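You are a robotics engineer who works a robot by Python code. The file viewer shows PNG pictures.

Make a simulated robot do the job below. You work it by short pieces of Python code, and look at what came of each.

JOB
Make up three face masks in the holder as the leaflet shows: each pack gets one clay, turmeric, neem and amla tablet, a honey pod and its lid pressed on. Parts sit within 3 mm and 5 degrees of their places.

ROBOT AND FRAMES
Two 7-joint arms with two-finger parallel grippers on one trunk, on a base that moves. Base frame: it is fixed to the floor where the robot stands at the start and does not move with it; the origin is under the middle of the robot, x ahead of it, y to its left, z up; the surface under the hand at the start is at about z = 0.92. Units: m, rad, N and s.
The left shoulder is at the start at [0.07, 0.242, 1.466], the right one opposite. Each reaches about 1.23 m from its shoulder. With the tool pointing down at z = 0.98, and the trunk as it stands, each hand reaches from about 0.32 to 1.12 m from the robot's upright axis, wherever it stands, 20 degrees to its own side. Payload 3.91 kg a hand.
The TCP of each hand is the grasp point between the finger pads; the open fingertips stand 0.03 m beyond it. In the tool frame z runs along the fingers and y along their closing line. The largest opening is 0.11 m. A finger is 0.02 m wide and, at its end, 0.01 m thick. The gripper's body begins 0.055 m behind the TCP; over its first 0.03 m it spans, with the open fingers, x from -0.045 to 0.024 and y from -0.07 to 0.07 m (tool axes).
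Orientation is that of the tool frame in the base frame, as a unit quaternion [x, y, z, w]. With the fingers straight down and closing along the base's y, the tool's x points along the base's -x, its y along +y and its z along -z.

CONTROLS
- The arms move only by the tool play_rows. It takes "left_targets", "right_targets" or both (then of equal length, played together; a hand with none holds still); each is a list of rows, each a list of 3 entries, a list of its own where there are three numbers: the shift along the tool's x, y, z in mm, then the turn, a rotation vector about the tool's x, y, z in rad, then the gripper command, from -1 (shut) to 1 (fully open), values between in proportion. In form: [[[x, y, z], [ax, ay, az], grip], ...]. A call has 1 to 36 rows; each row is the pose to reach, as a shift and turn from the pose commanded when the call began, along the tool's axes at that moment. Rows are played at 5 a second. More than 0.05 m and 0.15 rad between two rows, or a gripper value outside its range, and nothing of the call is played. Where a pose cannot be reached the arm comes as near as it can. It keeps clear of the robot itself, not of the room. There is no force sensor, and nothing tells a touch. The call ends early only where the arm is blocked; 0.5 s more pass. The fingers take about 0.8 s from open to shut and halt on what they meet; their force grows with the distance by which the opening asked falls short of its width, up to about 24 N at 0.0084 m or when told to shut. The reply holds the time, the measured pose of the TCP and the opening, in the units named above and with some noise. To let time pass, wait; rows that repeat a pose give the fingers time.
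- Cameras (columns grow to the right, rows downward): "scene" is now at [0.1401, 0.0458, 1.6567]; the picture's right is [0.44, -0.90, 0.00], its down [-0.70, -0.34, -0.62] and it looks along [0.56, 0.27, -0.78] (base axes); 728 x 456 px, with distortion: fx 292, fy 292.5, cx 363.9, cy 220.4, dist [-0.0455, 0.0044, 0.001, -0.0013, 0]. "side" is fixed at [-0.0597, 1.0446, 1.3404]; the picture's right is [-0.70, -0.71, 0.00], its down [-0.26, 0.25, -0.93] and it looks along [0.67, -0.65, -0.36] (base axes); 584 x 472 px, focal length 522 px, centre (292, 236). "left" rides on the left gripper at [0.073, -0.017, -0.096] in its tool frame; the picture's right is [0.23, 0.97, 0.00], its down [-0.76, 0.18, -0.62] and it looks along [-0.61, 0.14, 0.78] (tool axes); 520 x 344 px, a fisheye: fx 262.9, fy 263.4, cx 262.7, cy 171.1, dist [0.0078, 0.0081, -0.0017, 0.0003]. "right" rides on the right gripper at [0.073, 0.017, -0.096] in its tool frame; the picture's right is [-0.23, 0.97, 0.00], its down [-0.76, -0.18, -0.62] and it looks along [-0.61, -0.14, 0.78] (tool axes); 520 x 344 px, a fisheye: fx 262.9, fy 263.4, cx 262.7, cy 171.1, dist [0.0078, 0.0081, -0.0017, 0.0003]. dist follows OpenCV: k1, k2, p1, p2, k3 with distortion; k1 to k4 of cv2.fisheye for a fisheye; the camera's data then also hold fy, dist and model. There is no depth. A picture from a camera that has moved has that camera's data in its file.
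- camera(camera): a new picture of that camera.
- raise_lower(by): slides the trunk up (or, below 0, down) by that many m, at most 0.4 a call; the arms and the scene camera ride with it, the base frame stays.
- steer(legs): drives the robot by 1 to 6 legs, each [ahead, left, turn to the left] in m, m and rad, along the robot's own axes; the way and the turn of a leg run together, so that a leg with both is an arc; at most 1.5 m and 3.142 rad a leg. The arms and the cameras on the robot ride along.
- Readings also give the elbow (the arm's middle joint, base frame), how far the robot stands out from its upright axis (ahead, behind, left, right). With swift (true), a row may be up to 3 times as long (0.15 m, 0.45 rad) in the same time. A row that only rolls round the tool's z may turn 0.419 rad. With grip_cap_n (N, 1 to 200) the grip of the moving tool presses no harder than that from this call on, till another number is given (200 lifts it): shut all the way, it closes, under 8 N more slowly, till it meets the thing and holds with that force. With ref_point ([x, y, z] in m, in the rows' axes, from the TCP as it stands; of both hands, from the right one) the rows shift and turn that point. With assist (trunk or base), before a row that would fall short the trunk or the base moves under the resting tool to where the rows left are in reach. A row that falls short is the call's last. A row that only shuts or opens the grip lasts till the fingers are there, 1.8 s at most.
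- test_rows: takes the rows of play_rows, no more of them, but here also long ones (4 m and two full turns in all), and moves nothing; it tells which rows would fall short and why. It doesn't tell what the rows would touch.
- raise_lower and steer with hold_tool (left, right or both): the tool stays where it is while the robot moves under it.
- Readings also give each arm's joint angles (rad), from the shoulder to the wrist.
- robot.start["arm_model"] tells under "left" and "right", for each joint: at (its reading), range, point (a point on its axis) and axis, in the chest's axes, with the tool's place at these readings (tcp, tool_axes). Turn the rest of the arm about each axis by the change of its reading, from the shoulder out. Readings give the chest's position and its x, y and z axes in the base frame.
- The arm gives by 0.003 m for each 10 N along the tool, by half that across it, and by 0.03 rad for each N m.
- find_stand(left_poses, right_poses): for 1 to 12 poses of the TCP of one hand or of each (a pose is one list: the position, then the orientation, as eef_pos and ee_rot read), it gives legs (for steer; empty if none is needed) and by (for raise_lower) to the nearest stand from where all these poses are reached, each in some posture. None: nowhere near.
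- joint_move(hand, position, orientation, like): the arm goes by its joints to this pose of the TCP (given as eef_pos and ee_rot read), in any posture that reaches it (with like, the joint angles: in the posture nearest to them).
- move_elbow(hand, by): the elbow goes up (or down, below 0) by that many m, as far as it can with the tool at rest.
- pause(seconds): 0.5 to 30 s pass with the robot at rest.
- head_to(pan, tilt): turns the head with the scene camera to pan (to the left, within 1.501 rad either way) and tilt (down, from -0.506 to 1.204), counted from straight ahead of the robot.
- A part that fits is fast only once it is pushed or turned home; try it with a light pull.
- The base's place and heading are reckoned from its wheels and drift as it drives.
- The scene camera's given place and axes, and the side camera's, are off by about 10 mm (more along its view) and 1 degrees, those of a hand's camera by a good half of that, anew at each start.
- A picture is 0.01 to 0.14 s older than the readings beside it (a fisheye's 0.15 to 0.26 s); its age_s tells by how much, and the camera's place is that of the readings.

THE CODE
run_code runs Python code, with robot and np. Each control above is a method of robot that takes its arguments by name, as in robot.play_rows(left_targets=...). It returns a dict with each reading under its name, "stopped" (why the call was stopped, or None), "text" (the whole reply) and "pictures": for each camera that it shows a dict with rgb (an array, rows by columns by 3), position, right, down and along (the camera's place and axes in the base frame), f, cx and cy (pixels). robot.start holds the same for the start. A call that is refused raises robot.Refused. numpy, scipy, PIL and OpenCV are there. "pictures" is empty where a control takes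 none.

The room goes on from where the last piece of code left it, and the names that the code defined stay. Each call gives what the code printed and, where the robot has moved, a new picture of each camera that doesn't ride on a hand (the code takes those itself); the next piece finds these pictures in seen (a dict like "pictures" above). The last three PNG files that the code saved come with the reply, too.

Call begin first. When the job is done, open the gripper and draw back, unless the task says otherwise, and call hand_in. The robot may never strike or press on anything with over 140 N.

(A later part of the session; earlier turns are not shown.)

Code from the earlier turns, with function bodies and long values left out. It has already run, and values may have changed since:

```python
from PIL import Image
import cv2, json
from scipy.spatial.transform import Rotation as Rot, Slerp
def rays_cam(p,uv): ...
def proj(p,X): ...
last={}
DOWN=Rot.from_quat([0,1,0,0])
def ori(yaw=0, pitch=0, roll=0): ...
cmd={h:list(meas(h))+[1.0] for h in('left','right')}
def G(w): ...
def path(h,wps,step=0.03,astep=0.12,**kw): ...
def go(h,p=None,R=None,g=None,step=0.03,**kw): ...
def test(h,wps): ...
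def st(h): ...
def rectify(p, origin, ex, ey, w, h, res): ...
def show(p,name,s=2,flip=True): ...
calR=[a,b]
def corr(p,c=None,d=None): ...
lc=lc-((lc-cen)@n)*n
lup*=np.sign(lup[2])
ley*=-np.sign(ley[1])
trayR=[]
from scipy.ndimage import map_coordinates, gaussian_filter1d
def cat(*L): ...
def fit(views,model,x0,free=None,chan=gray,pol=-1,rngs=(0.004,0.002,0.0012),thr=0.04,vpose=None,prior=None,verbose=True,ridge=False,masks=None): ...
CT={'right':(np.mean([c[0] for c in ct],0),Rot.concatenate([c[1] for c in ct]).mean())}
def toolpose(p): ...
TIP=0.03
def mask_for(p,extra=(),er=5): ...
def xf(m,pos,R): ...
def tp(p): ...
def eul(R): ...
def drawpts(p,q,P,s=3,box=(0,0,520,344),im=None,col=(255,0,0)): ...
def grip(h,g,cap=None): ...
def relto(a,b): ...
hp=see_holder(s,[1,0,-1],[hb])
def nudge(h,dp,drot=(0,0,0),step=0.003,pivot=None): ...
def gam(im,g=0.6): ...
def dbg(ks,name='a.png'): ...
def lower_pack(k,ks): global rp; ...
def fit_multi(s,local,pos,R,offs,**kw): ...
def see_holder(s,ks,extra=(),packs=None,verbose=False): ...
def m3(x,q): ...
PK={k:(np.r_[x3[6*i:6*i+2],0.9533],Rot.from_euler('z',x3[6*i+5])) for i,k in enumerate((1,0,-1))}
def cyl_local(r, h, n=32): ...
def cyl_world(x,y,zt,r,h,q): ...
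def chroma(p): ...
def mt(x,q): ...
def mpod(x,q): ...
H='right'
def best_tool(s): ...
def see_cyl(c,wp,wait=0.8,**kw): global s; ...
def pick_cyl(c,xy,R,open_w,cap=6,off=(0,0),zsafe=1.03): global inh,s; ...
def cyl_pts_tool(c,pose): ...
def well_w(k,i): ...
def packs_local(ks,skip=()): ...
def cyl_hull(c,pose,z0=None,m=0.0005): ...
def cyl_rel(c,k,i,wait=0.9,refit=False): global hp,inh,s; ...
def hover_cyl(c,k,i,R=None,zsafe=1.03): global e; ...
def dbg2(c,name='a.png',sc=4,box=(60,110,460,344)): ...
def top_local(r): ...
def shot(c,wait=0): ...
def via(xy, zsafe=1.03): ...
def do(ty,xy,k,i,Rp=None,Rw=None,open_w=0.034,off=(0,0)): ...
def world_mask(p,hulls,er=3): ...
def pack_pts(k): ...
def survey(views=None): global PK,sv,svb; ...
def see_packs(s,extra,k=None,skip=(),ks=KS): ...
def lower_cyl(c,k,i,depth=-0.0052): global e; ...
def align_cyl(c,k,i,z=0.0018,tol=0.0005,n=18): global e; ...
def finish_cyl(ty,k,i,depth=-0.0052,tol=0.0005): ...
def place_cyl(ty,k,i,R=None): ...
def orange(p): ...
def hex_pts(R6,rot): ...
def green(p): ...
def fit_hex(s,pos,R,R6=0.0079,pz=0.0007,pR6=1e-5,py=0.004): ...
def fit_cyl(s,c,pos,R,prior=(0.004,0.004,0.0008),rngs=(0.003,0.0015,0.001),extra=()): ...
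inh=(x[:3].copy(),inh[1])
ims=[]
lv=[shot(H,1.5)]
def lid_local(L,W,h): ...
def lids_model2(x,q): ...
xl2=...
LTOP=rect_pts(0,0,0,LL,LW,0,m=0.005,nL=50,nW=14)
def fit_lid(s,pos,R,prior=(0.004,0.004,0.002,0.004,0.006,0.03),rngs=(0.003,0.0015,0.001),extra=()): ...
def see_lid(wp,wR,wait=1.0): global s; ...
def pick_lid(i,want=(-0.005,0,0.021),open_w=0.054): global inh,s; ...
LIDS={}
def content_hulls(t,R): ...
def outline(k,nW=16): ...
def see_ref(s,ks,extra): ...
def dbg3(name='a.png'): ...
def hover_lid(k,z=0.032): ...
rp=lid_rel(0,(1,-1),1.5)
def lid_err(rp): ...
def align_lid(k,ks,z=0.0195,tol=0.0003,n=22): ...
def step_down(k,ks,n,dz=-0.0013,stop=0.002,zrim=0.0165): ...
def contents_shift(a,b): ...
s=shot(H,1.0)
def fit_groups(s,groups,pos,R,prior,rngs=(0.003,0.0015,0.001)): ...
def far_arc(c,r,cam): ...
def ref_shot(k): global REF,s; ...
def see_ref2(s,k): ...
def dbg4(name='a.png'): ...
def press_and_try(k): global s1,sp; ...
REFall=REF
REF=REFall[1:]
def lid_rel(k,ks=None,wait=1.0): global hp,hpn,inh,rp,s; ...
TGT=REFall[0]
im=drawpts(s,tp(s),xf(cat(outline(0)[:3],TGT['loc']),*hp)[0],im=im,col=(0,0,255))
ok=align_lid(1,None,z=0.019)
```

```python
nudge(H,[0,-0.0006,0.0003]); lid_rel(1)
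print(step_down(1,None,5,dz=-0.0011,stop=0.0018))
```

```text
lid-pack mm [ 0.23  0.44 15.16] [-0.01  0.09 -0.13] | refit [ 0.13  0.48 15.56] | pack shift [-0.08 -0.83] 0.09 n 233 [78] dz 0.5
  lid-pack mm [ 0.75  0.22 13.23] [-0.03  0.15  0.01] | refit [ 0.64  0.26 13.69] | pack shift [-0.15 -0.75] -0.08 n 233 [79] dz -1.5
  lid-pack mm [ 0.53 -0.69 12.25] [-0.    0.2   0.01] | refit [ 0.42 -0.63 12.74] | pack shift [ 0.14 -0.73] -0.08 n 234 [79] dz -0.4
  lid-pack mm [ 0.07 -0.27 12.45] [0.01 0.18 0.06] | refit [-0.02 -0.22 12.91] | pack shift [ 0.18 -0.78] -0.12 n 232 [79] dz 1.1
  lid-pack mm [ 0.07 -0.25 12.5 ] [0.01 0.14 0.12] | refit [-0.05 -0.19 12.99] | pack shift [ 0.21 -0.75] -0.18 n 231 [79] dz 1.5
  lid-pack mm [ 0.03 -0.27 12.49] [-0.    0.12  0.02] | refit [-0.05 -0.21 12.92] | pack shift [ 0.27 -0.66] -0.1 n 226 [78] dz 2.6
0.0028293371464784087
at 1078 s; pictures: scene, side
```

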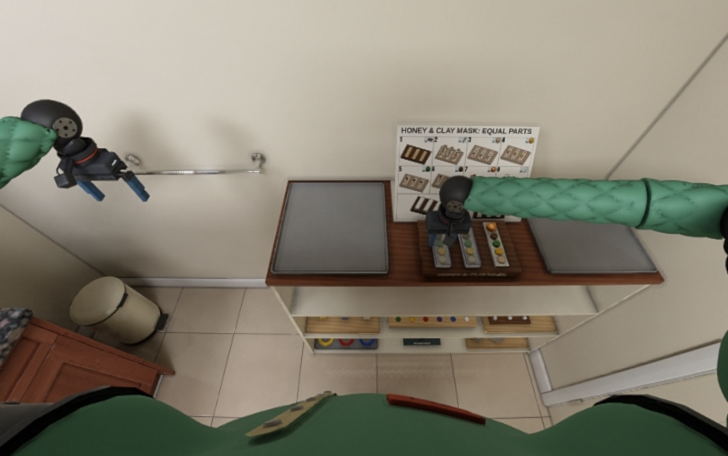

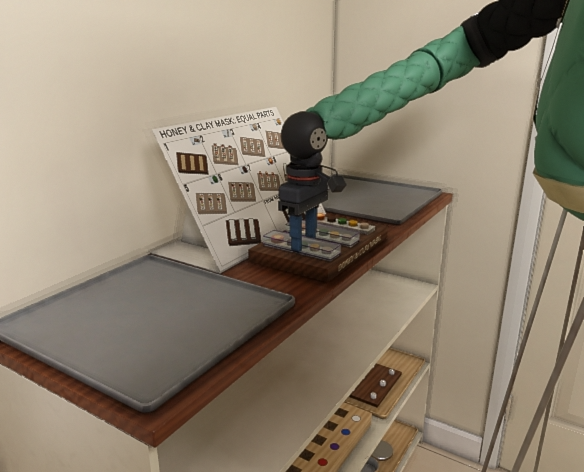

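```python
nudge(H,[0,0,0.002]); grip(H,G(0.054)); lid_rel(1,None,0.6); LIDS[1]=True
path(H,[(cmd[H][0]+[0,0,0.015],None,None,0.004),(np.r_[cmd[H][0][:2],1.05],None,1,0.015)])
ln=np.cross(ley,-lup); ln*=np.sign(ln[2]); print('leaflet normal',ln)
pc=lc-lup*0.118+np.array([0,0.105,0]); print(pc)
# camera looks at the panel through the lower middle of its picture
Rl=ori(0,40); o,Rc=CT[H]; d=Rl.apply(Rc.apply(rays_cam(s,[(262,95)])[0])); print('view dir',d)
for dist in(0.16,0.15,0.14):
    tcp=pc-d*dist-Rl.apply(o); tips=[tcp+Rl.apply([a,0,0.03]) for a in(-0.01,0.01)]; print(dist,tcp,[round((t-lc)@ln,4) for t in tips],[round(t[2],3) for t in tips],'cam',pc-d*dist)
```

```text
lid-pack mm [ 0.16 -0.21 10.54] [-0.02  0.21 -0.13] | refit [-0.21 -0.09 12.47] | pack shift [ 0.21 -0.65] 0.13 n 224 [79] dz -0.7
leaflet normal [-0.8644 -0.0055  0.5028]
[0.7382 0.0915 0.9618]
view dir [ 0.8752 -0.0896 -0.4754]
0.16 [0.721  0.0873 1.009 ] [np.float64(0.0064), np.float64(0.0132)] [np.float64(0.992), np.float64(0.98)] cam [0.5982 0.1058 1.0379]
0.15 [0.7297 0.0864 1.0042] [np.float64(-0.0035), np.float64(0.0032)] [np.float64(0.988), np.float64(0.975)] cam [0.6069 0.1049 1.0331]
0.14 [0.7385 0.0855 0.9995] [np.float64(-0.0135), np.float64(-0.0067)] [np.float64(0.983), np.float64(0.97)] cam [0.6157 0.104  1.0284]
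at 1082 s; pictures: scene, side
```

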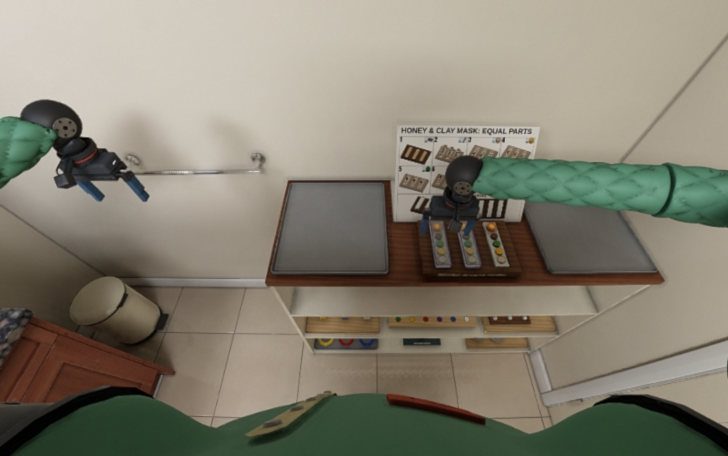

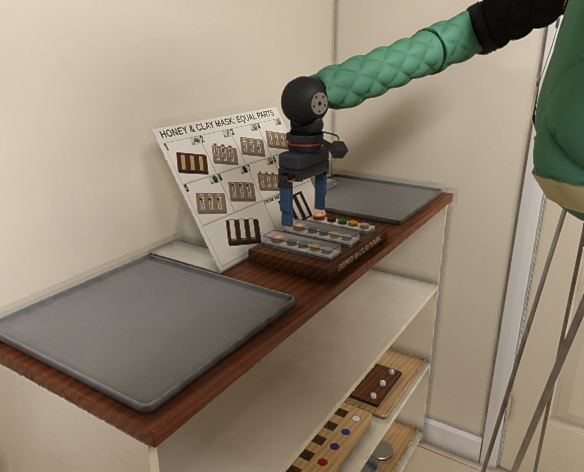

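```python
Rl=ori(8,28); d=Rl.apply(Rc.apply(rays_cam(s,[(262,100)])[0])); pc=lc-lup*0.112+np.array([0,0.108,0])
tcp=pc-d*0.170-Rl.apply(o); tips=[tcp+Rl.apply([a,b,0.03]) for a in(-0.01,0.01) for b in(-0.065,0.065)]; body=[tcp+Rl.apply([-0.045,b,z]) for b in(-0.07,0.07) for z in(-0.055,-0.13)]
print(tcp,[round((t-lc)@ln,4) for t in tips+body],[round(t[2],3) for t in tips])
assert min((t-lc)@ln for t in tips+body)>0.012 and min(t[2] for t in tips)>0.98
path(H,[([0.64,0.09,1.06],Rl,1),(tcp,None,None,0.012)])
LS=[]
for dd in[(0,0,0),(-0.002,0.003,0.002),(0,-0.004,0.003),(-0.003,-0.008,0),(-0.001,0.007,0.001),(-0.002,0,0.004)]:
    go(H,tcp+dd,step=0.005); LS.append(shot(H,1.0))
go(H,[0.62,0.09,1.06],step=0.015)
res=0.0001
ims=[rectify(corr(p),pc,ley,-lup,0.16,0.11,res) for p in LS]
g0=cv2.GaussianBlur(cv2.cvtColor(ims[0],cv2.COLOR_RGB2GRAY),(0,0),2); acc=[ims[0].astype(np.float32)]
mk=np.zeros(g0.shape,np.uint8); mk[150:900,250:1350]=255
for im in ims[1:]:
    Wm=np.eye(3,dtype=np.float32); cc,Wm=cv2.findTransformECC(g0,cv2.GaussianBlur(cv2.cvtColor(im,cv2.COLOR_RGB2GRAY),(0,0),2),Wm,cv2.MOTION_HOMOGRAPHY,(3,100,1e-6),mk,15); print(cc)
    acc.append(cv2.warpPerspective(im,Wm,im.shape[1::-1],flags=cv2.INTER_CUBIC|cv2.WARP_INVERSE_MAP).astype(np.float32))
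SR=np.mean(acc,0); Image.fromarray(np.clip(SR,0,255).astype(np.uint8)).save('a.png')
```

```text
[0.7252 0.0896 1.0207] [np.float64(0.0023), np.float64(0.0172), np.float64(0.0127), np.float64(0.0276), np.float64(0.0554), np.float64(0.1189), np.float64(0.0715), np.float64(0.1349)] [np.float64(0.999), np.float64(0.999), np.float64(0.99), np.float64(0.99)]
Traceback (most recent call last):
  File "code83", line 5, in <module>
    assert min((t-lc)@ln for t in tips+body)>0.012 and min(t[2] for t in tips)>0.98
           ^^^^^^^^^^^^^^^^^^^^^^^^^^^^^^^^^^^^^^^^^^^^^^^^^^^^^^^^^^^^^^^^^^^^^^^^
AssertionError
at 1082 s; pictures: none, as the robot has not moved
```

```python
Rl=ori(0,28); d=Rl.apply(Rc.apply(rays_cam(s,[(262,100)])[0]))
tcp=pc-d*0.178-Rl.apply(o); tips=[tcp+Rl.apply([a,b,0.03]) for a in(-0.01,0.01) for b in(-0.065,0.065)]; body=[tcp+Rl.apply([-0.045,b,z]) for b in(-0.07,0.07) for z in(-0.055,-0.13)]
print(tcp,[round((t-lc)@ln,4) for t in tips+body],[round(t[2],3) for t in tips])
assert min((t-lc)@ln for t in tips+body)>0.012 and min(t[2] for t in tips)>0.98
path(H,[([0.64,0.09,1.06],Rl,1),(tcp,None,None,0.012)])
LS=[]
for dd in[(0,0,0),(-0.002,0.003,0.002),(0,-0.004,0.003),(-0.003,-0.008,0),(-0.001,0.007,0.001),(-0.002,0,0.004)]:
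    go(H,tcp+dd,step=0.005); LS.append(shot(H,1.0))
go(H,[0.62,0.09,1.06],step=0.015)
res=0.0001
ims=[rectify(corr(p),pc,ley,-lup,0.16,0.11,res) for p in LS]
g0=cv2.GaussianBlur(cv2.cvtColor(ims[0],cv2.COLOR_RGB2GRAY),(0,0),2); acc=[ims[0].astype(np.float32)]
mk=np.zeros(g0.shape,np.uint8); mk[150:900,300:1300]=255
for im in ims[1:]:
    Wm=np.eye(3,dtype=np.float32); cc,Wm=cv2.findTransformECC(g0,cv2.GaussianBlur(cv2.cvtColor(im,cv2.COLOR_RGB2GRAY),(0,0),2),Wm,cv2.MOTION_AFFINE if False else cv2.MOTION_HOMOGRAPHY,(3,100,1e-6),mk,15); print(cc)
    acc.append(cv2.warpPerspective(im,Wm,im.shape[1::-1],flags=cv2.INTER_CUBIC|cv2.WARP_INVERSE_MAP).astype(np.float32))
SR=np.mean(acc,0); Image.fromarray(np.clip(SR,0,255).astype(np.uint8)).save('a.png')
```

```text
[0.7185 0.0926 1.0258] [np.float64(0.0182), np.float64(0.0175), np.float64(0.0287), np.float64(0.028), np.float64(0.072), np.float64(0.1357), np.float64(0.0712), np.float64(0.135)] [np.float64(1.004), np.float64(1.004), np.float64(0.995), np.float64(0.995)]
0.9973853917760171
0.9948461742116399
0.9818508227540778
0.9935818945063435
0.9953505499403059
at 1097 s; pictures: scene, side, a.png
```

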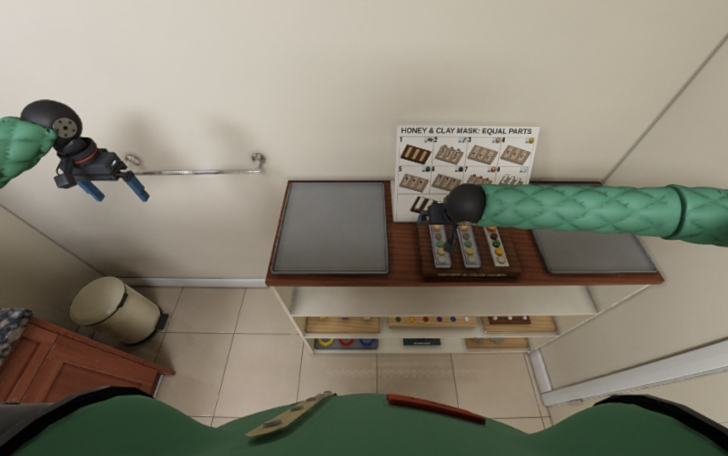

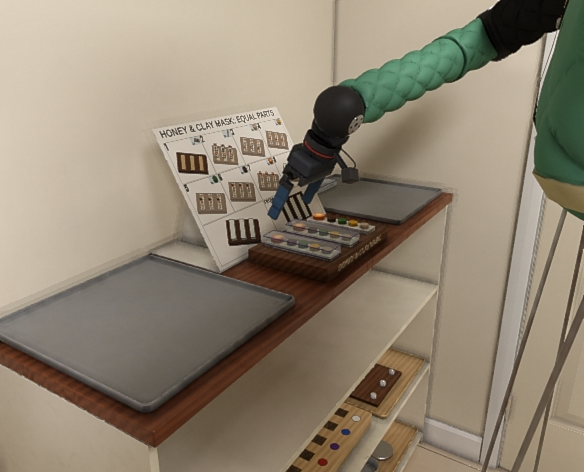

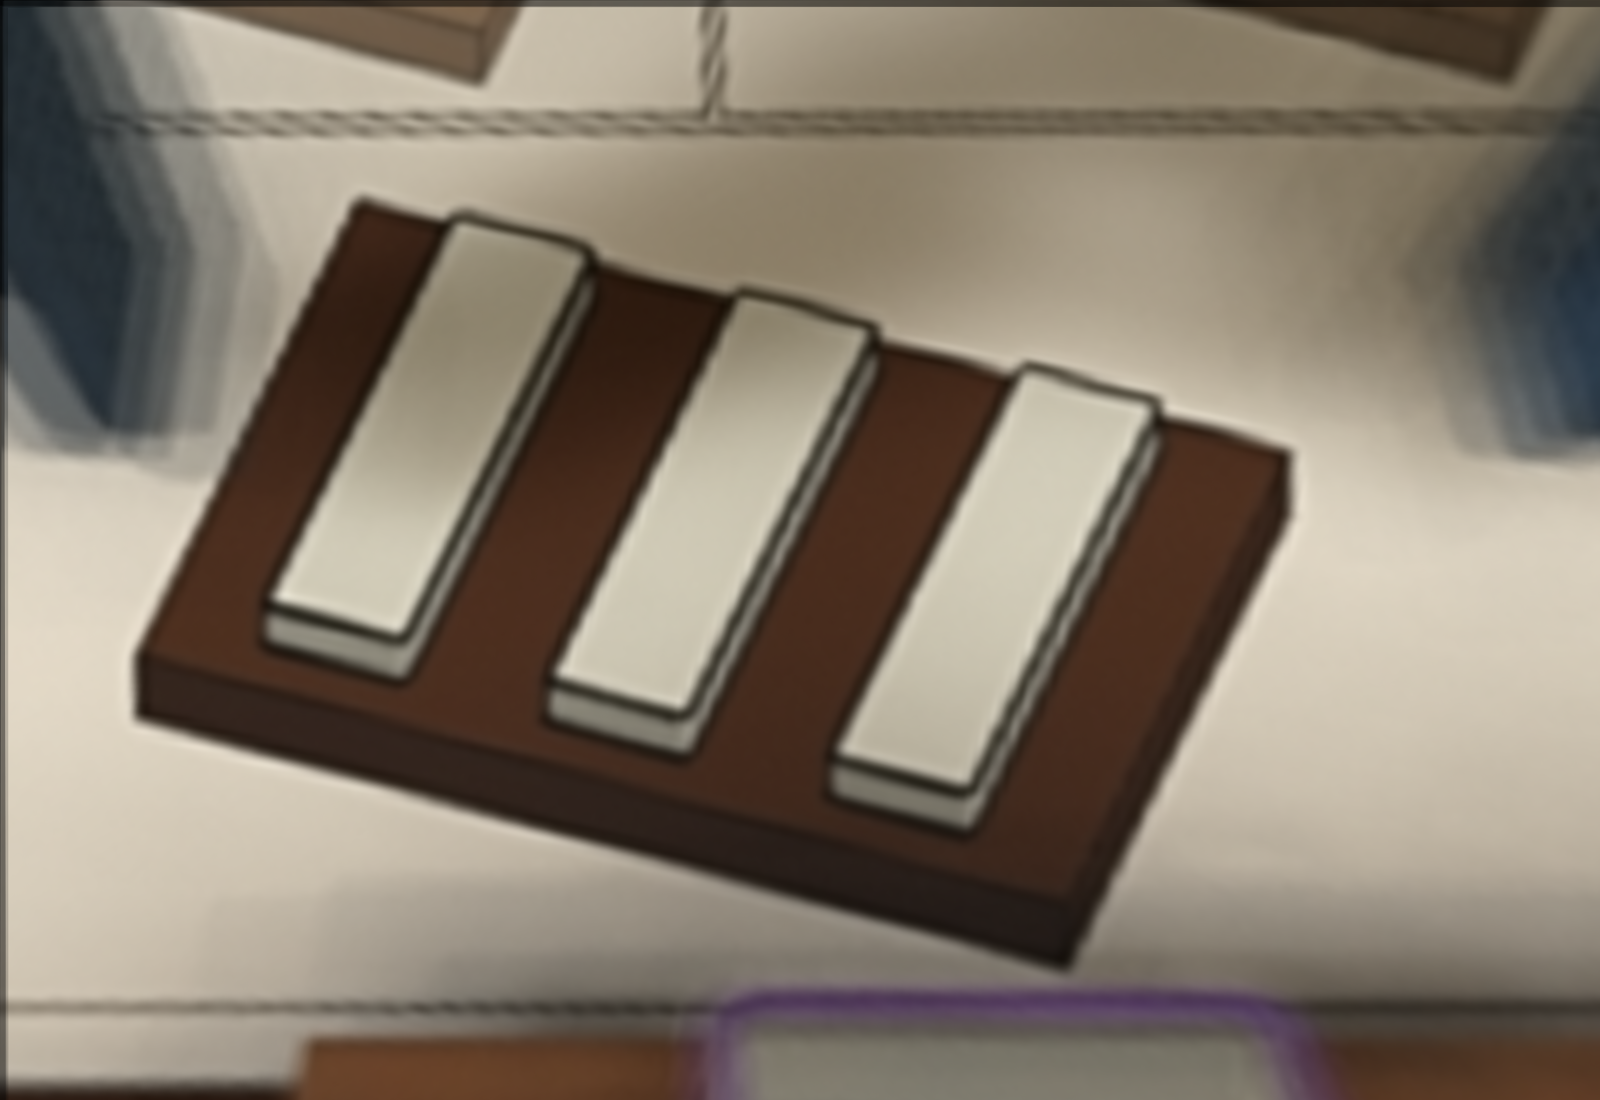

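```python
Gs=SR.mean(2)
def line_fit(A,B,mode,rng=14):
    A,B=np.array(A,float),np.array(B,float); t=(B-A)/np.linalg.norm(B-A); n=np.array([-t[1],t[0]]); ts=np.arange(-rng,rng+.01,0.25); P=[]
    for u in np.linspace(0.15,0.85,25):
        c0=A+(B-A)*u; pts=c0+ts[:,None]*n; v=map_coordinates(Gs,[pts[:,1],pts[:,0]],order=1); v=gaussian_filter1d(v,4)
        k=v.argmin() if mode=='dark' else np.abs(np.gradient(v)).argmax(); P.append(pts[k])
    P=np.array(P); m=P.mean(0); d=np.linalg.svd(P-m)[2][0]; return m,d
def inter(l1,l2):
    s_=np.linalg.solve(np.c_[l1[1],-l2[1]],l2[0]-l1[0]); return l1[0]+l1[1]*s_[0]
lids=[[(267,603),(407,641),(595,250),(457,213)],[(549,679),(690,717),(877,326),(738,289)],[(832,755),(973,793),(1160,402),(1022,365)]]
CC=[]
for C in lids:
    L=[line_fit(C[i],C[(i+1)%4],'dark',9) for i in range(4)]; c4=np.array([inter(L[i-1],L[i]) for i in range(4)]); CC.append(c4)
    lb=line_fit(np.array(C[0])+[0,42],np.array(C[1])+[0,42],'dark',10)
    print(c4.round(1).tolist(),'centre',c4.mean(0).round(1),'skirt px',round(lb[0][1]+(L[0][0][0]-lb[0][0])*L[0][1][1]/L[0][1][0]-L[0][0][1],1))
sil=[(135,718),(1070,972),(1294,517),(1294,451),(358,196),(135,652)]
Lf=line_fit(sil[0],sil[1],'edge'); Lr=line_fit(sil[1],sil[2],'edge'); Ll=line_fit(sil[4],sil[5],'edge')
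Lb=[line_fit(a_,b_,'edge') for a_,b_ in[((360,197),(440,219)),((600,262),(730,297)),((885,339),(1010,374)),((1165,416),(1290,450))]]
Lb=(np.mean([l[0] for l in Lb],0),Lf[1])
c_fr=inter(Lf,Lr); c_bl=inter(Lb,Ll); print('FR bottom',c_fr,'BL top',c_bl,'box centre',(c_fr+c_bl)/2)
xl_=line_fit((135,650),(135,720),'edge'); xr_=line_fit((1294,450),(1294,518),'edge'); print(xl_[0],xr_[0])
vl=(xl_[0],np.array([0,1.])); vr=(xr_[0],np.array([0,1.])); print('thick px',inter(Lf,vl)-inter(Ll,vl),inter(Lr,vr)-inter(Lb,vr))
ey_=(CC[2].mean(0)-CC[0].mean(0))/171.0; dl=np.mean([(c[3]-c[0]+c[2]-c[1])/2 for c in CC],0); print('ey',ey_,'dl',dl,'w',np.mean([(c[1]-c[0]+c[2]-c[3])/2 for c in CC],0)/ey_)
tan_az=np.sqrt((ey_[1]/ey_[0])/(-dl[1]/dl[0])); sin_el=ey_[1]/ey_[0]/tan_az; sc=ey_[0]*np.sqrt(1+tan_az**2)
print('az',np.degrees(np.arctan(tan_az)),'el',np.degrees(np.arcsin(sin_el)),'scale',sc,'ez',sc*np.sqrt(1-sin_el**2),'lid len',dl[0]/(sc*np.sin(np.arctan(tan_az))))
# real holder: right-hand side face seen from the tray
ims=[]
for p in (trayR[0],lv[3]):
    im=gam(rectify(corr(p),[0.61,-0.1445,0.933],[1,0.004,0],[0,0,-1],0.21,0.05,0.000125)).copy()
    for k in range(-20,21,4): cv2.line(im,(830,200-k*8),(850,200-k*8),(255,0,0),1); cv2.putText(im,str(933+k),(855,204-k*8),0,0.45,(255,0,0),1)
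    ims.append(im)
ims.append(rectify(corr(calR[8]),[0.61,-0.0011,0.945],[1,0,0],[0,-1,0],0.21,0.05,0.000125))
Image.fromarray(np.vstack(ims)).save('a.png')
```

```text
[[258.2, 604.3], [404.2, 642.6], [597.1, 248.1], [447.5, 214.1]] centre [426.8 427.3] skirt px 42.8
[[540.7, 679.8], [686.7, 720.1], [877.9, 328.3], [732.7, 285.7]] centre [709.5 503.5] skirt px 42.5
[[822.6, 756.3], [969.7, 796.0], [1161.3, 404.6], [1015.4, 361.4]] centre [992.2 579.6] skirt px 42.5
FR bottom [1068.3267  970.906 ] BL top [355.9546 196.4976] box centre [712.1407 583.7018]
[133.87 685.  ] [1290.54  484.  ]
thick px [ 0.     66.0119] [ 0.     68.9282]
ey [3.3069 0.8907] dl [ 191.6169 -392.8388] w [44.3473 44.5569]
az 19.923791325540993 el 47.9960169462304 scale 3.5174563424062875 ez 2.3538194066115916 lid len 159.86146875376218
at 1097 s; pictures: a.png
```

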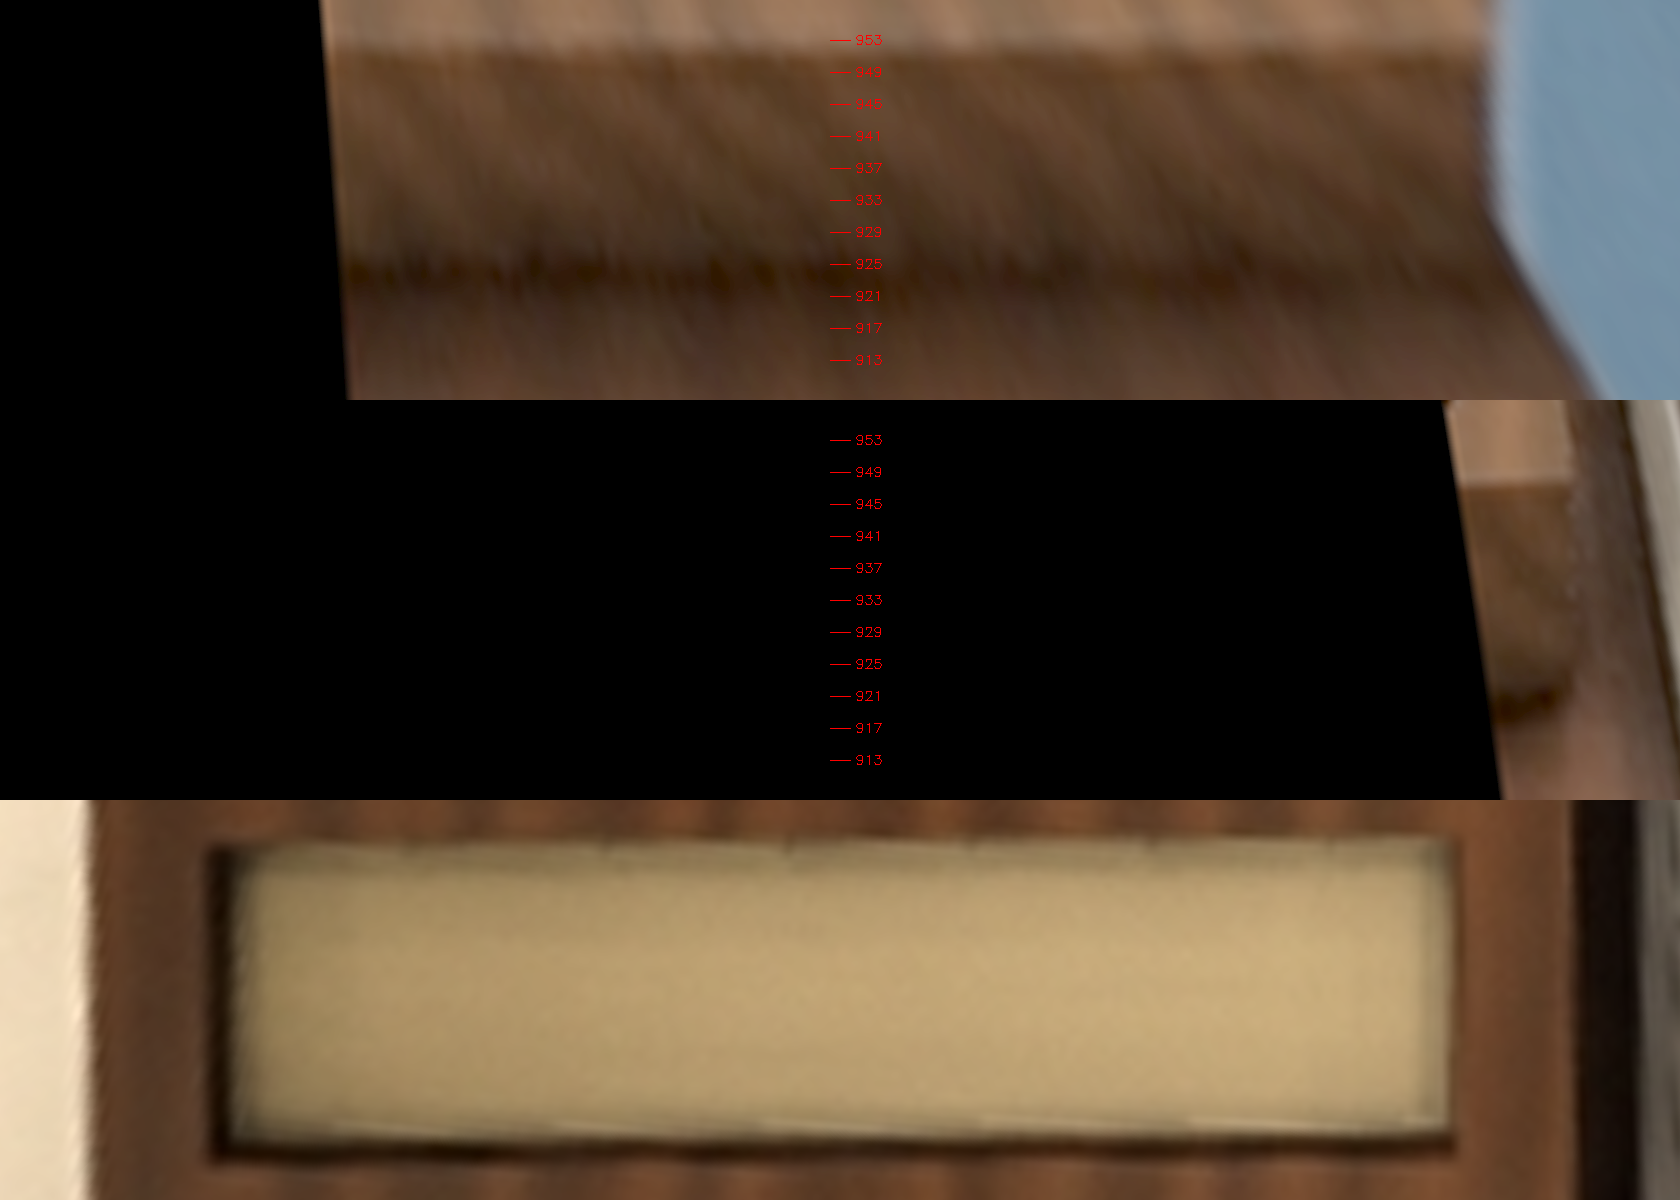

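```python
def tip_state(k,wait=0.9):
    global s,hpn,inh
    s=shot(H,wait); t,R=best_tool(s)
    inh=(R.inv().apply(PK[k][0]+[0,0,0.0127]-toolpose(s)[0]),R.inv()*PK[k][1])
    s_=dict(s); s_['cmd']=[toolpose(s)[0]]
    hpn=see_ref2(s_,k); n=sum(fit.n); tip=hpn[1].inv().apply(np.array([0,0,TIP])-hpn[0])
    li=fit_lid(s,hpn[0]+hpn[1].apply([0,-0.0007,0.0127]),hpn[1],prior=(0.002,0.002,0.002,0.002,0.004,0.01),rngs=(0.002,0.001)); lr=relto(li,hpn)
    cz=cmd[H][0][2]-TIP-0.9533
    print('  tip mm',(tip*1000).round(2),'cmd tip z',round(cz*1000,2),'over',round((tip[2]-cz)*1000,2),'| lid',(lr[0]*1000).round(2),eul(lr[1]),fit.n,n)
    return tip,tip[2]-cz
R1=PK[1][1]*DOWN
grip(H,-1,20)
path(H,[(np.r_[PK[1][0][:2],1.04],R1,None),(np.r_[PK[1][0][:2],0.9533+0.0127+TIP+0.005],None,None,0.008)])
tip,ov=tip_state(1,1.5)
nudge(H,[-tip[0],-tip[1]-0.0007,-0.003]); tip,ov=tip_state(1)
for j in range(9):
    nudge(H,[0,0,-0.0016]); tip,ov=tip_state(1)
    if ov>0.0105: break
show(s,'a.png',3)
```

```text
tip mm [ 0.39  1.12 17.21] cmd tip z 17.7 over -0.49 | lid [ 0.29 -0.82 13.61] [-0.   -0.01 -0.11] [64] 261
  tip mm [-0.78 -0.84 15.48] cmd tip z 14.7 over 0.78 | lid [ 0.18 -1.7  13.19] [-0.   -0.01  0.09] [70] 260
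  tip mm [-0.76 -0.78 15.59] cmd tip z 13.1 over 2.49 | lid [ 0.17 -1.63 13.32] [-0.   -0.01  0.14] [70] 258
  tip mm [-0.62 -0.85 15.38] cmd tip z 11.5 over 3.88 | lid [ 0.31 -1.7  13.13] [-0.   -0.01  0.09] [70] 257
  tip mm [-0.65 -0.82 15.25] cmd tip z 9.9 over 5.35 | lid [ 0.27 -1.67 13.03] [-0.   -0.01  0.12] [70] 257
  tip mm [-0.69 -0.73 15.31] cmd tip z 8.3 over 7.01 | lid [ 0.27 -1.57 13.11] [-0.   -0.01  0.12] [70] 257
  tip mm [-0.59 -0.85 14.99] cmd tip z 6.7 over 8.29 | lid [ 0.33 -1.69 12.88] [-0.    0.01  0.12] [70] 260
  tip mm [-0.56 -0.82 14.98] cmd tip z 5.1 over 9.88 | lid [ 0.36 -1.66 12.93] [-0.   -0.01  0.11] [70] 258
  tip mm [-0.66 -0.66 15.18] cmd tip z 3.5 over 11.68 | lid [ 0.27 -1.5  13.11] [-0.    0.    0.11] [70] 258
at 1115 s; pictures: scene, side, a.png
```

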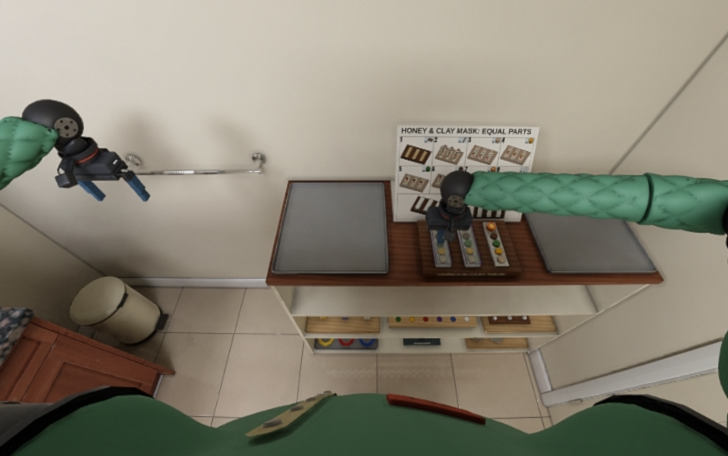

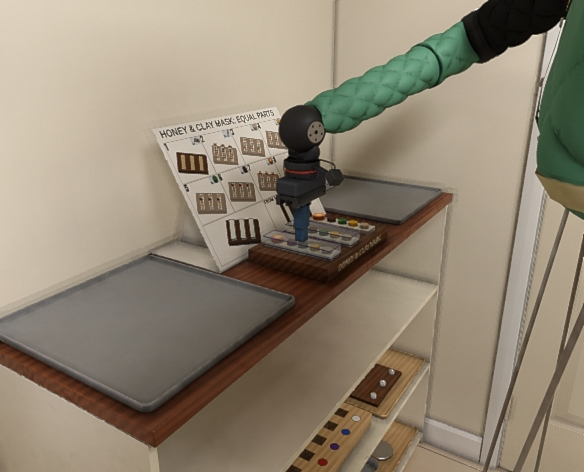

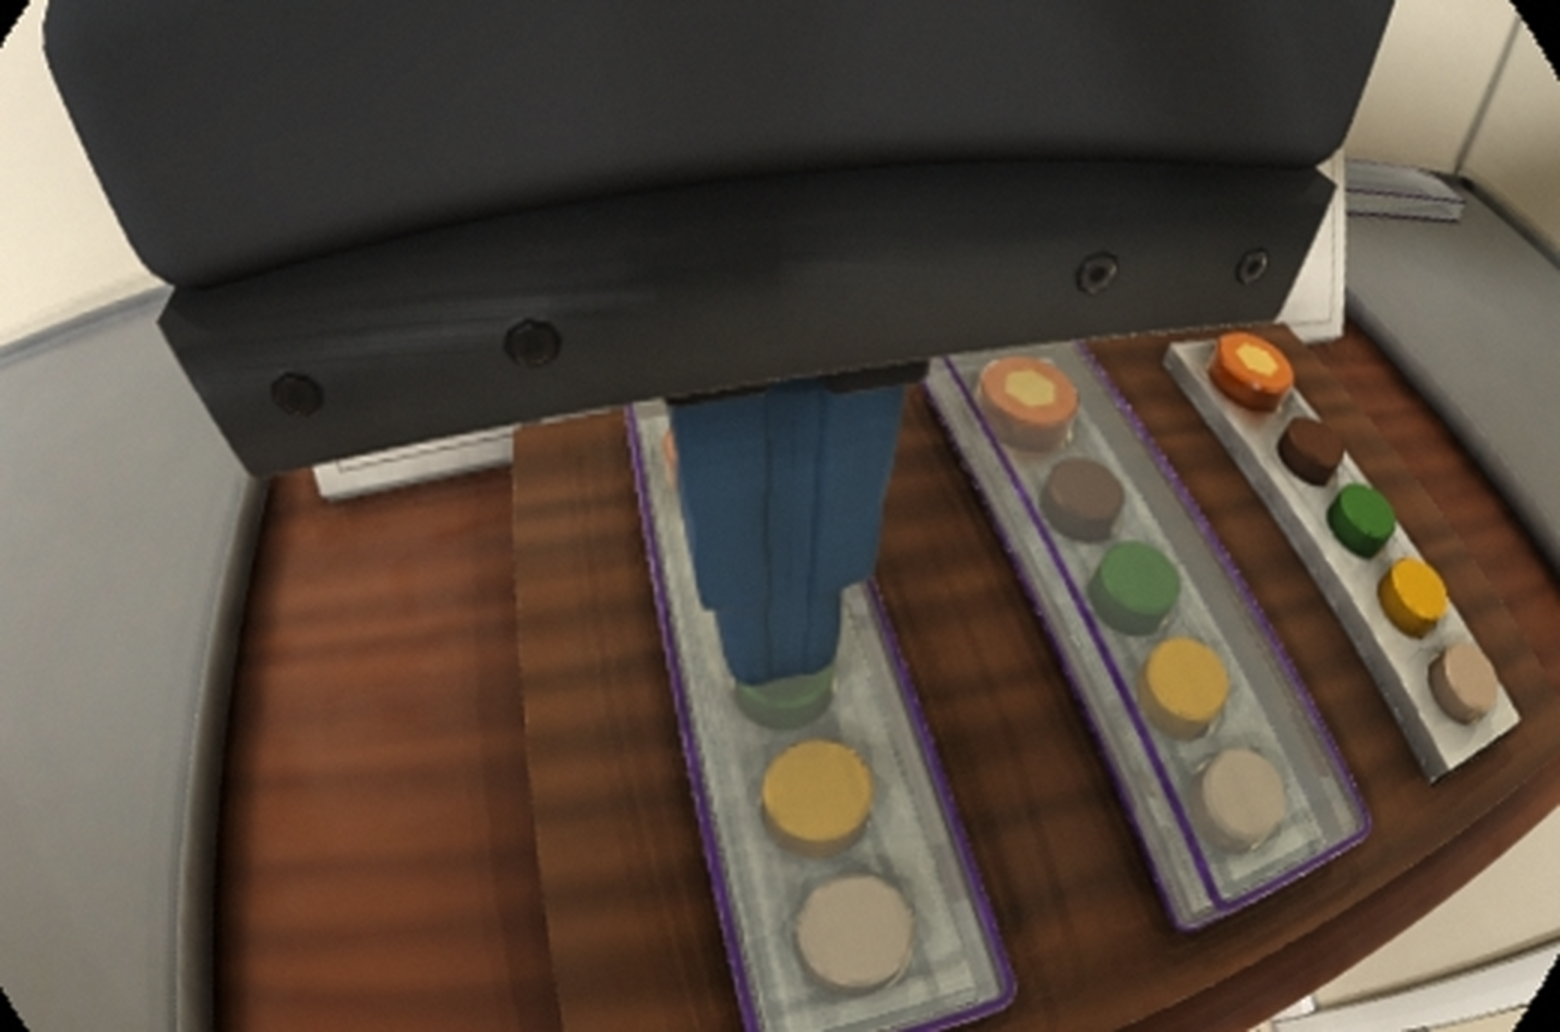

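```python
nudge(H,[0,0,0.012],step=0.002)
nudge(H,[0,0,0.04],step=0.01)
print(st(H))
```

```text
right t 1118.1 pos [0.6073 0.0846 1.0394] err mm [-2.4  1.3  0.6] rot err deg [-0.13 -0.1  -0.19] w 0.0 elbow [ 0.4  -0.36  1.37] q [ 1.23  0.91 -1.71  2.07  1.17 -1.32  1.22]
None
at 1118 s; pictures: scene, side
```

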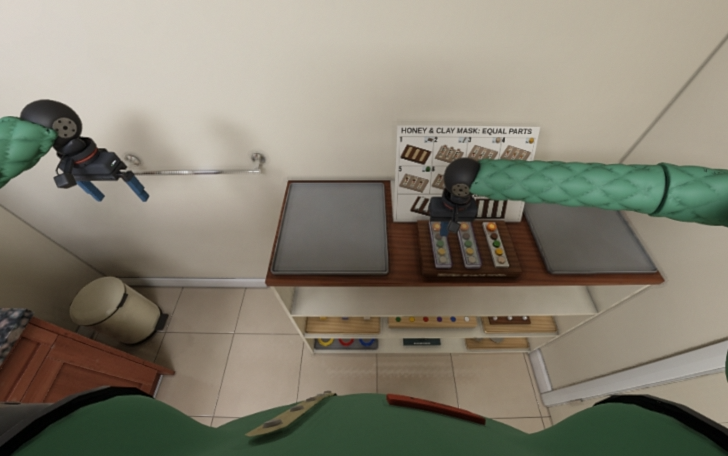

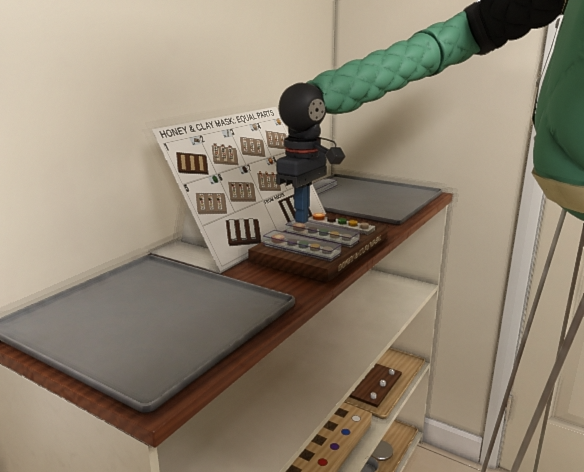

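```python
print(PK, LIDS, xl2, cmd[H][0], eul(cmd[H][1]*DOWN.inv()), cmd[H][2])
print(TGT.keys(), TGT['loc'][0].shape if hasattr(TGT['loc'],'__len__') else None)
print([ (g['kind'],len(g['loc'][0])) for g in REF])
```

```text
{1: (array([0.61  , 0.085 , 0.9533]), Rotation.from_matrix(array([[ 1.    ,  0.0001,  0.    ],
                            [-0.0001,  1.    , -0.    ],
                            [-0.    ,  0.    ,  1.    ]]))), 0: (array([ 0.6102, -0.0001,  0.9533]), Rotation.from_matrix(array([[ 1.    , -0.0051,  0.    ],
                            [ 0.0051,  1.    ,  0.    ],
                            [ 0.    ,  0.    ,  1.    ]]))), -1: (array([ 0.6105, -0.0855,  0.9533]), Rotation.from_matrix(array([[ 1.    , -0.0058,  0.    ],
                            [ 0.0058,  1.    ,  0.    ],
                            [ 0.    ,  0.    ,  1.    ]])))} {0: True, 1: True} [ 0.614  -0.3938  1.3629  0.7199 -0.4073  1.2756  0.8439 -0.3904  1.5751  0.1578  0.0421  0.9401  0.0167] [0.6097 0.0832 1.0388] [ 0.    0.   -0.01] -1
dict_keys(['loc', 'chan', 'pol', 'thr', 'kind']) (79, 3)
[('rim', 128), ('tab', 51), ('out', 112), ('tab', 50)]
at 1118 s; pictures: none, as the robot has not moved
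```

```python
nudge(H,[0,0,0.01],step=0.01)
ref_shot(-1)
print([ (g['kind'],len(g['loc'][0])) for g in REF])
show(s,'a.png',2)
s_refm1=s
```

```text
pack [-5.8025  0.1223 42.5437] [-0.08  0.25 -0.3 ] [83] 0.04359732821118874 world [ 0.6103 -0.0854  0.9533]
 nb 1 True [-0.61 -1.05] 0.13 [70] 0.08
 tabs 1 1
 nb 0 True [0.01 0.52] 0.25 [72] 0.24
 tabs 0 2
 tabs -1 3
[('rim', 128), ('tab', 25), ('rim', 128), ('tab', 52), ('tab', 80)]
at 1124 s; pictures: scene, side, a.png
```

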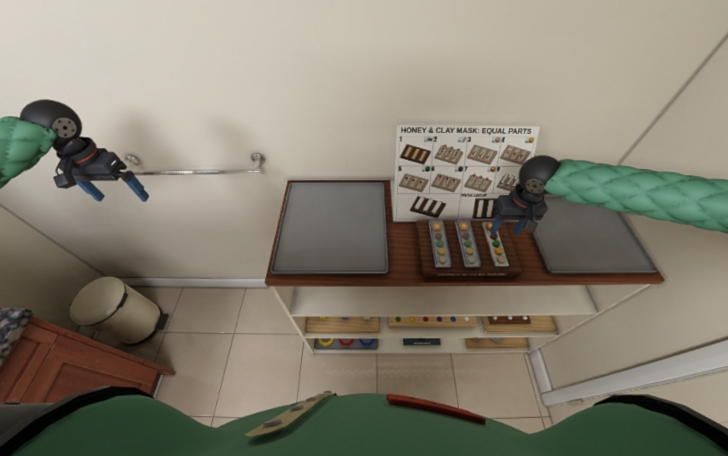

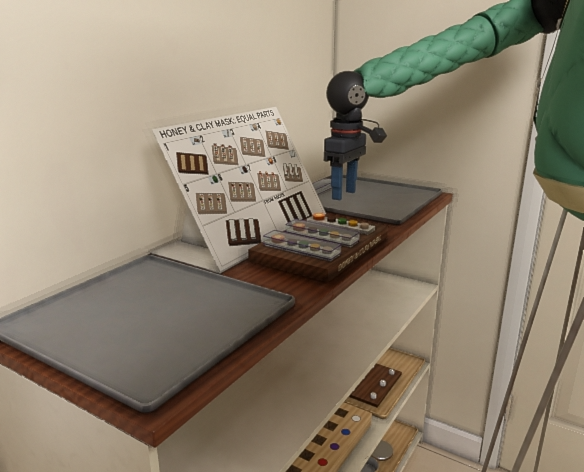

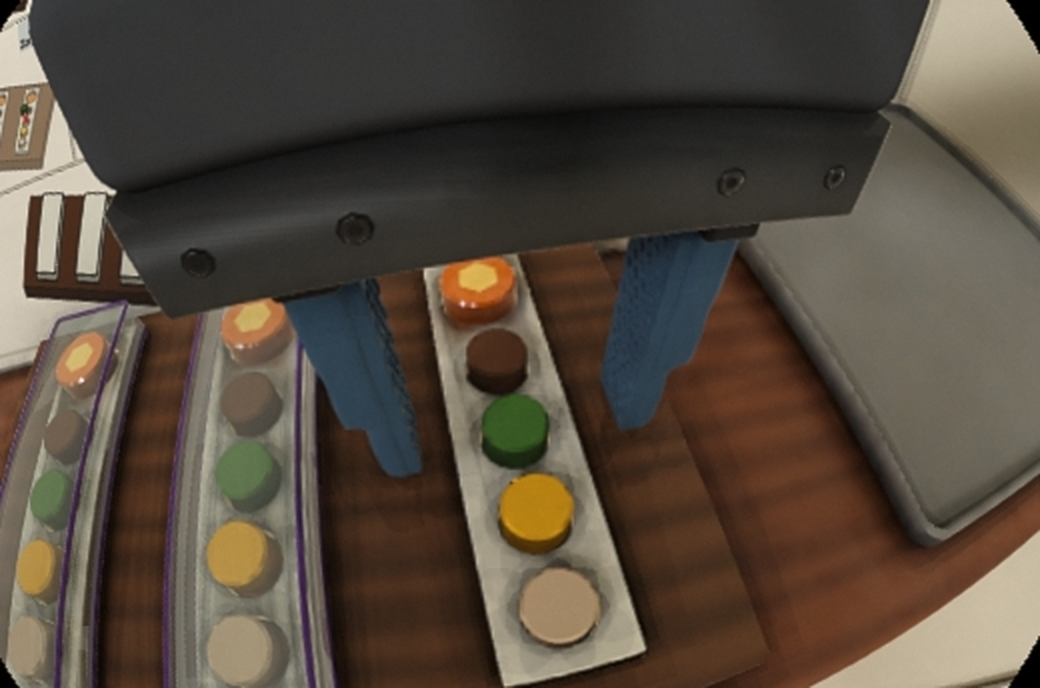

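```python
TGT=REF[-1]; REF=REF[:-1]; REFm1=(list(REF),TGT)
wps=[([0.605,-0.15,1.06],ori(0),G(0.064)),([0.64,-0.36,1.06],ori(60),None),([0.70,-0.39,1.06],ori(90.2),None),([0.80,-0.395,1.04],None,None),([0.837,-0.395,1.03],None,None),([0.837,-0.395,0.962],None,None)]
print(test(H,wps))
```

```text
every row is in reach
at 1124 s; pictures: scene, side
```

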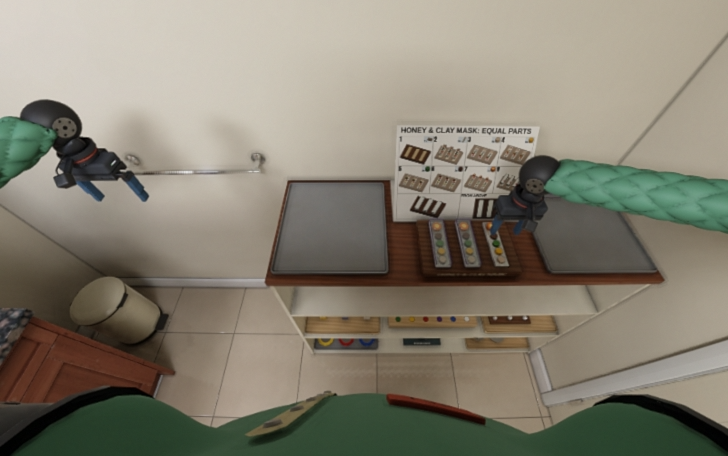

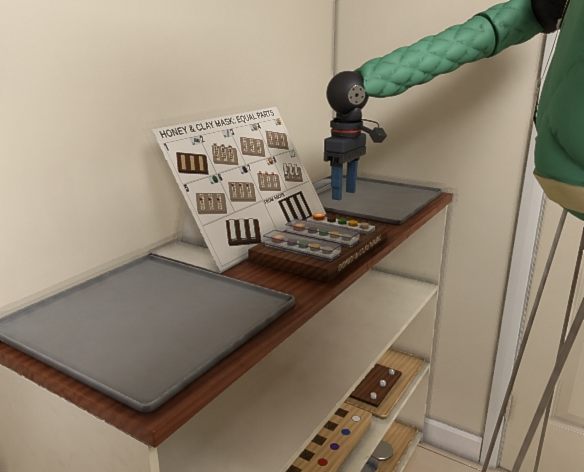

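```python
path(H,wps[:2],step=0.025); st(H)
path(H,wps[2:4],step=0.02); st(H)
wp=np.r_[xl2[6:8],0.940]; wR=Rot.from_euler('z',xl2[8])
s=shot(H,1.0); show(s,'a.png',2)
print(last['right_elbow'] if 'right_elbow' in last else '')
```

```text
right t 1127.6 pos [ 0.6393 -0.36    1.0613] err mm [-0.7  0.   1.3] rot err deg [-0.06 -0.15 -0.22] w 0.064 elbow [ 0.19 -0.48  1.45] q [ 1.24  1.4  -1.66  1.72  1.44 -1.17 -0.7 ]
right t 1130.3 pos [ 0.8001 -0.395   1.0404] err mm [0.1 0.  0.4] rot err deg [ 0.11  0.23 -0.19] w 0.064 elbow [ 0.32 -0.42  1.42] q [ 1.32  1.11 -1.7   1.25  1.58 -1.19 -1.44]
[0.4546, -0.2064, 1.4201]
at 1131 s; pictures: scene, side, a.png
```

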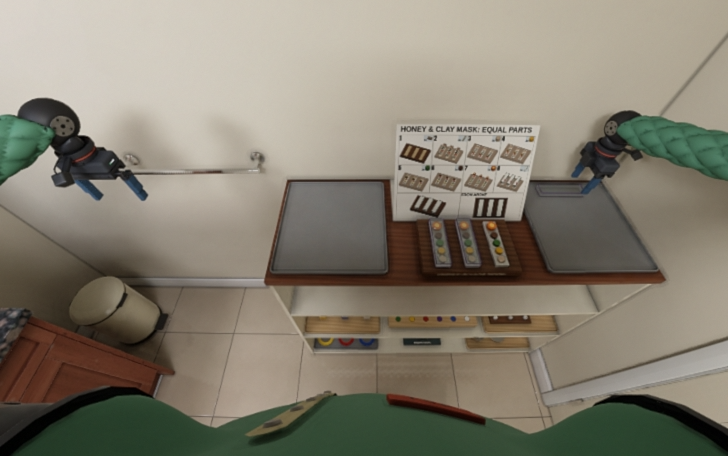

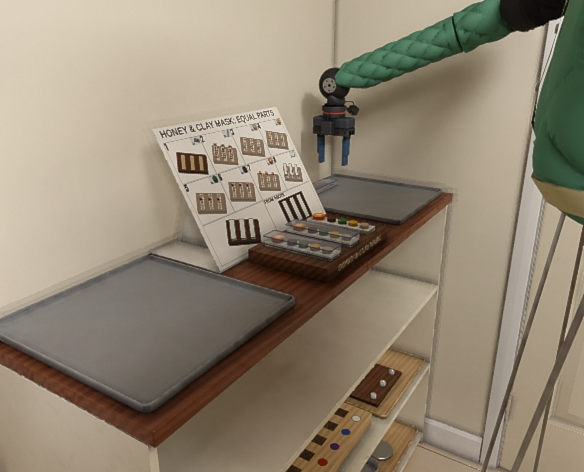

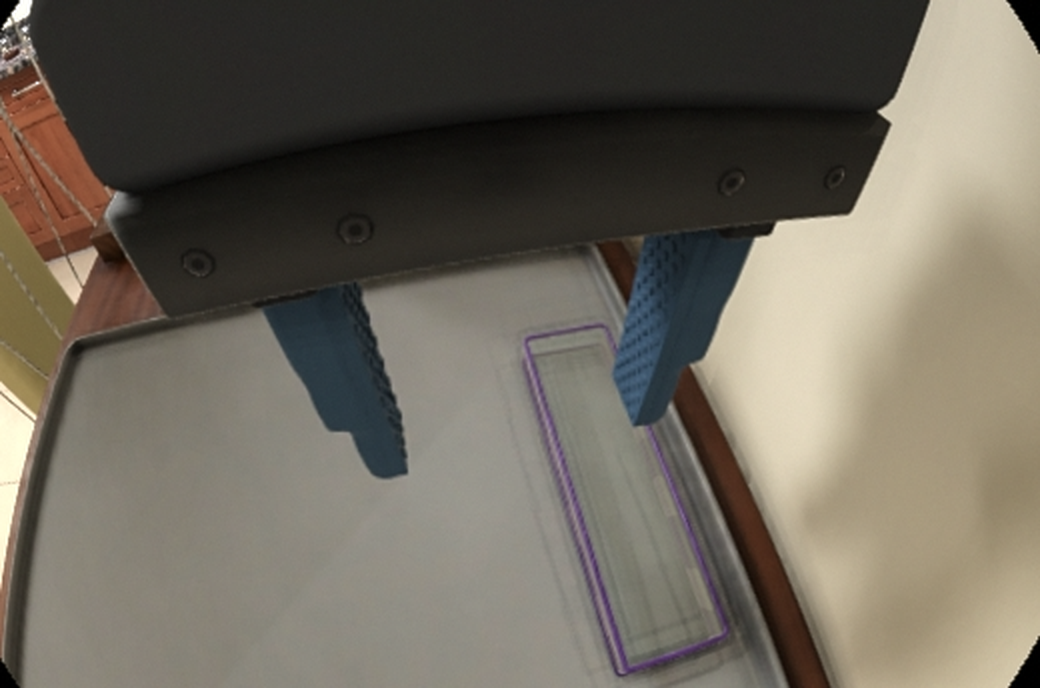

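```python
r=see_lid(wp,wR,0.6)
q=corr(s); im=s['rgb'].copy()
im=cv2.resize(im,None,fx=2,fy=2,interpolation=cv2.INTER_CUBIC)
for x,z,c in((0.911,0.92,(255,0,0)),(0.887,0.923,(0,255,0)),(0.893,0.933,(0,0,255))):
    P=np.c_[np.full(14,x),np.linspace(-0.52,-0.26,14),np.full(14,z)]
    for u,v in proj(q,P): cv2.circle(im,(int(round(2*u+0.5)),int(round(2*v+0.5))),2,c,-1)
Image.fromarray(im[::-1,::-1]).save('a.png')
```

```text
lid in tool [ -3.9  -45.26  99.17] [-0.15  0.14 -0.  ] n [111] 0.07 world [ 0.8442 -0.391   0.9401]
at 1132 s; pictures: scene, side, a.png
```

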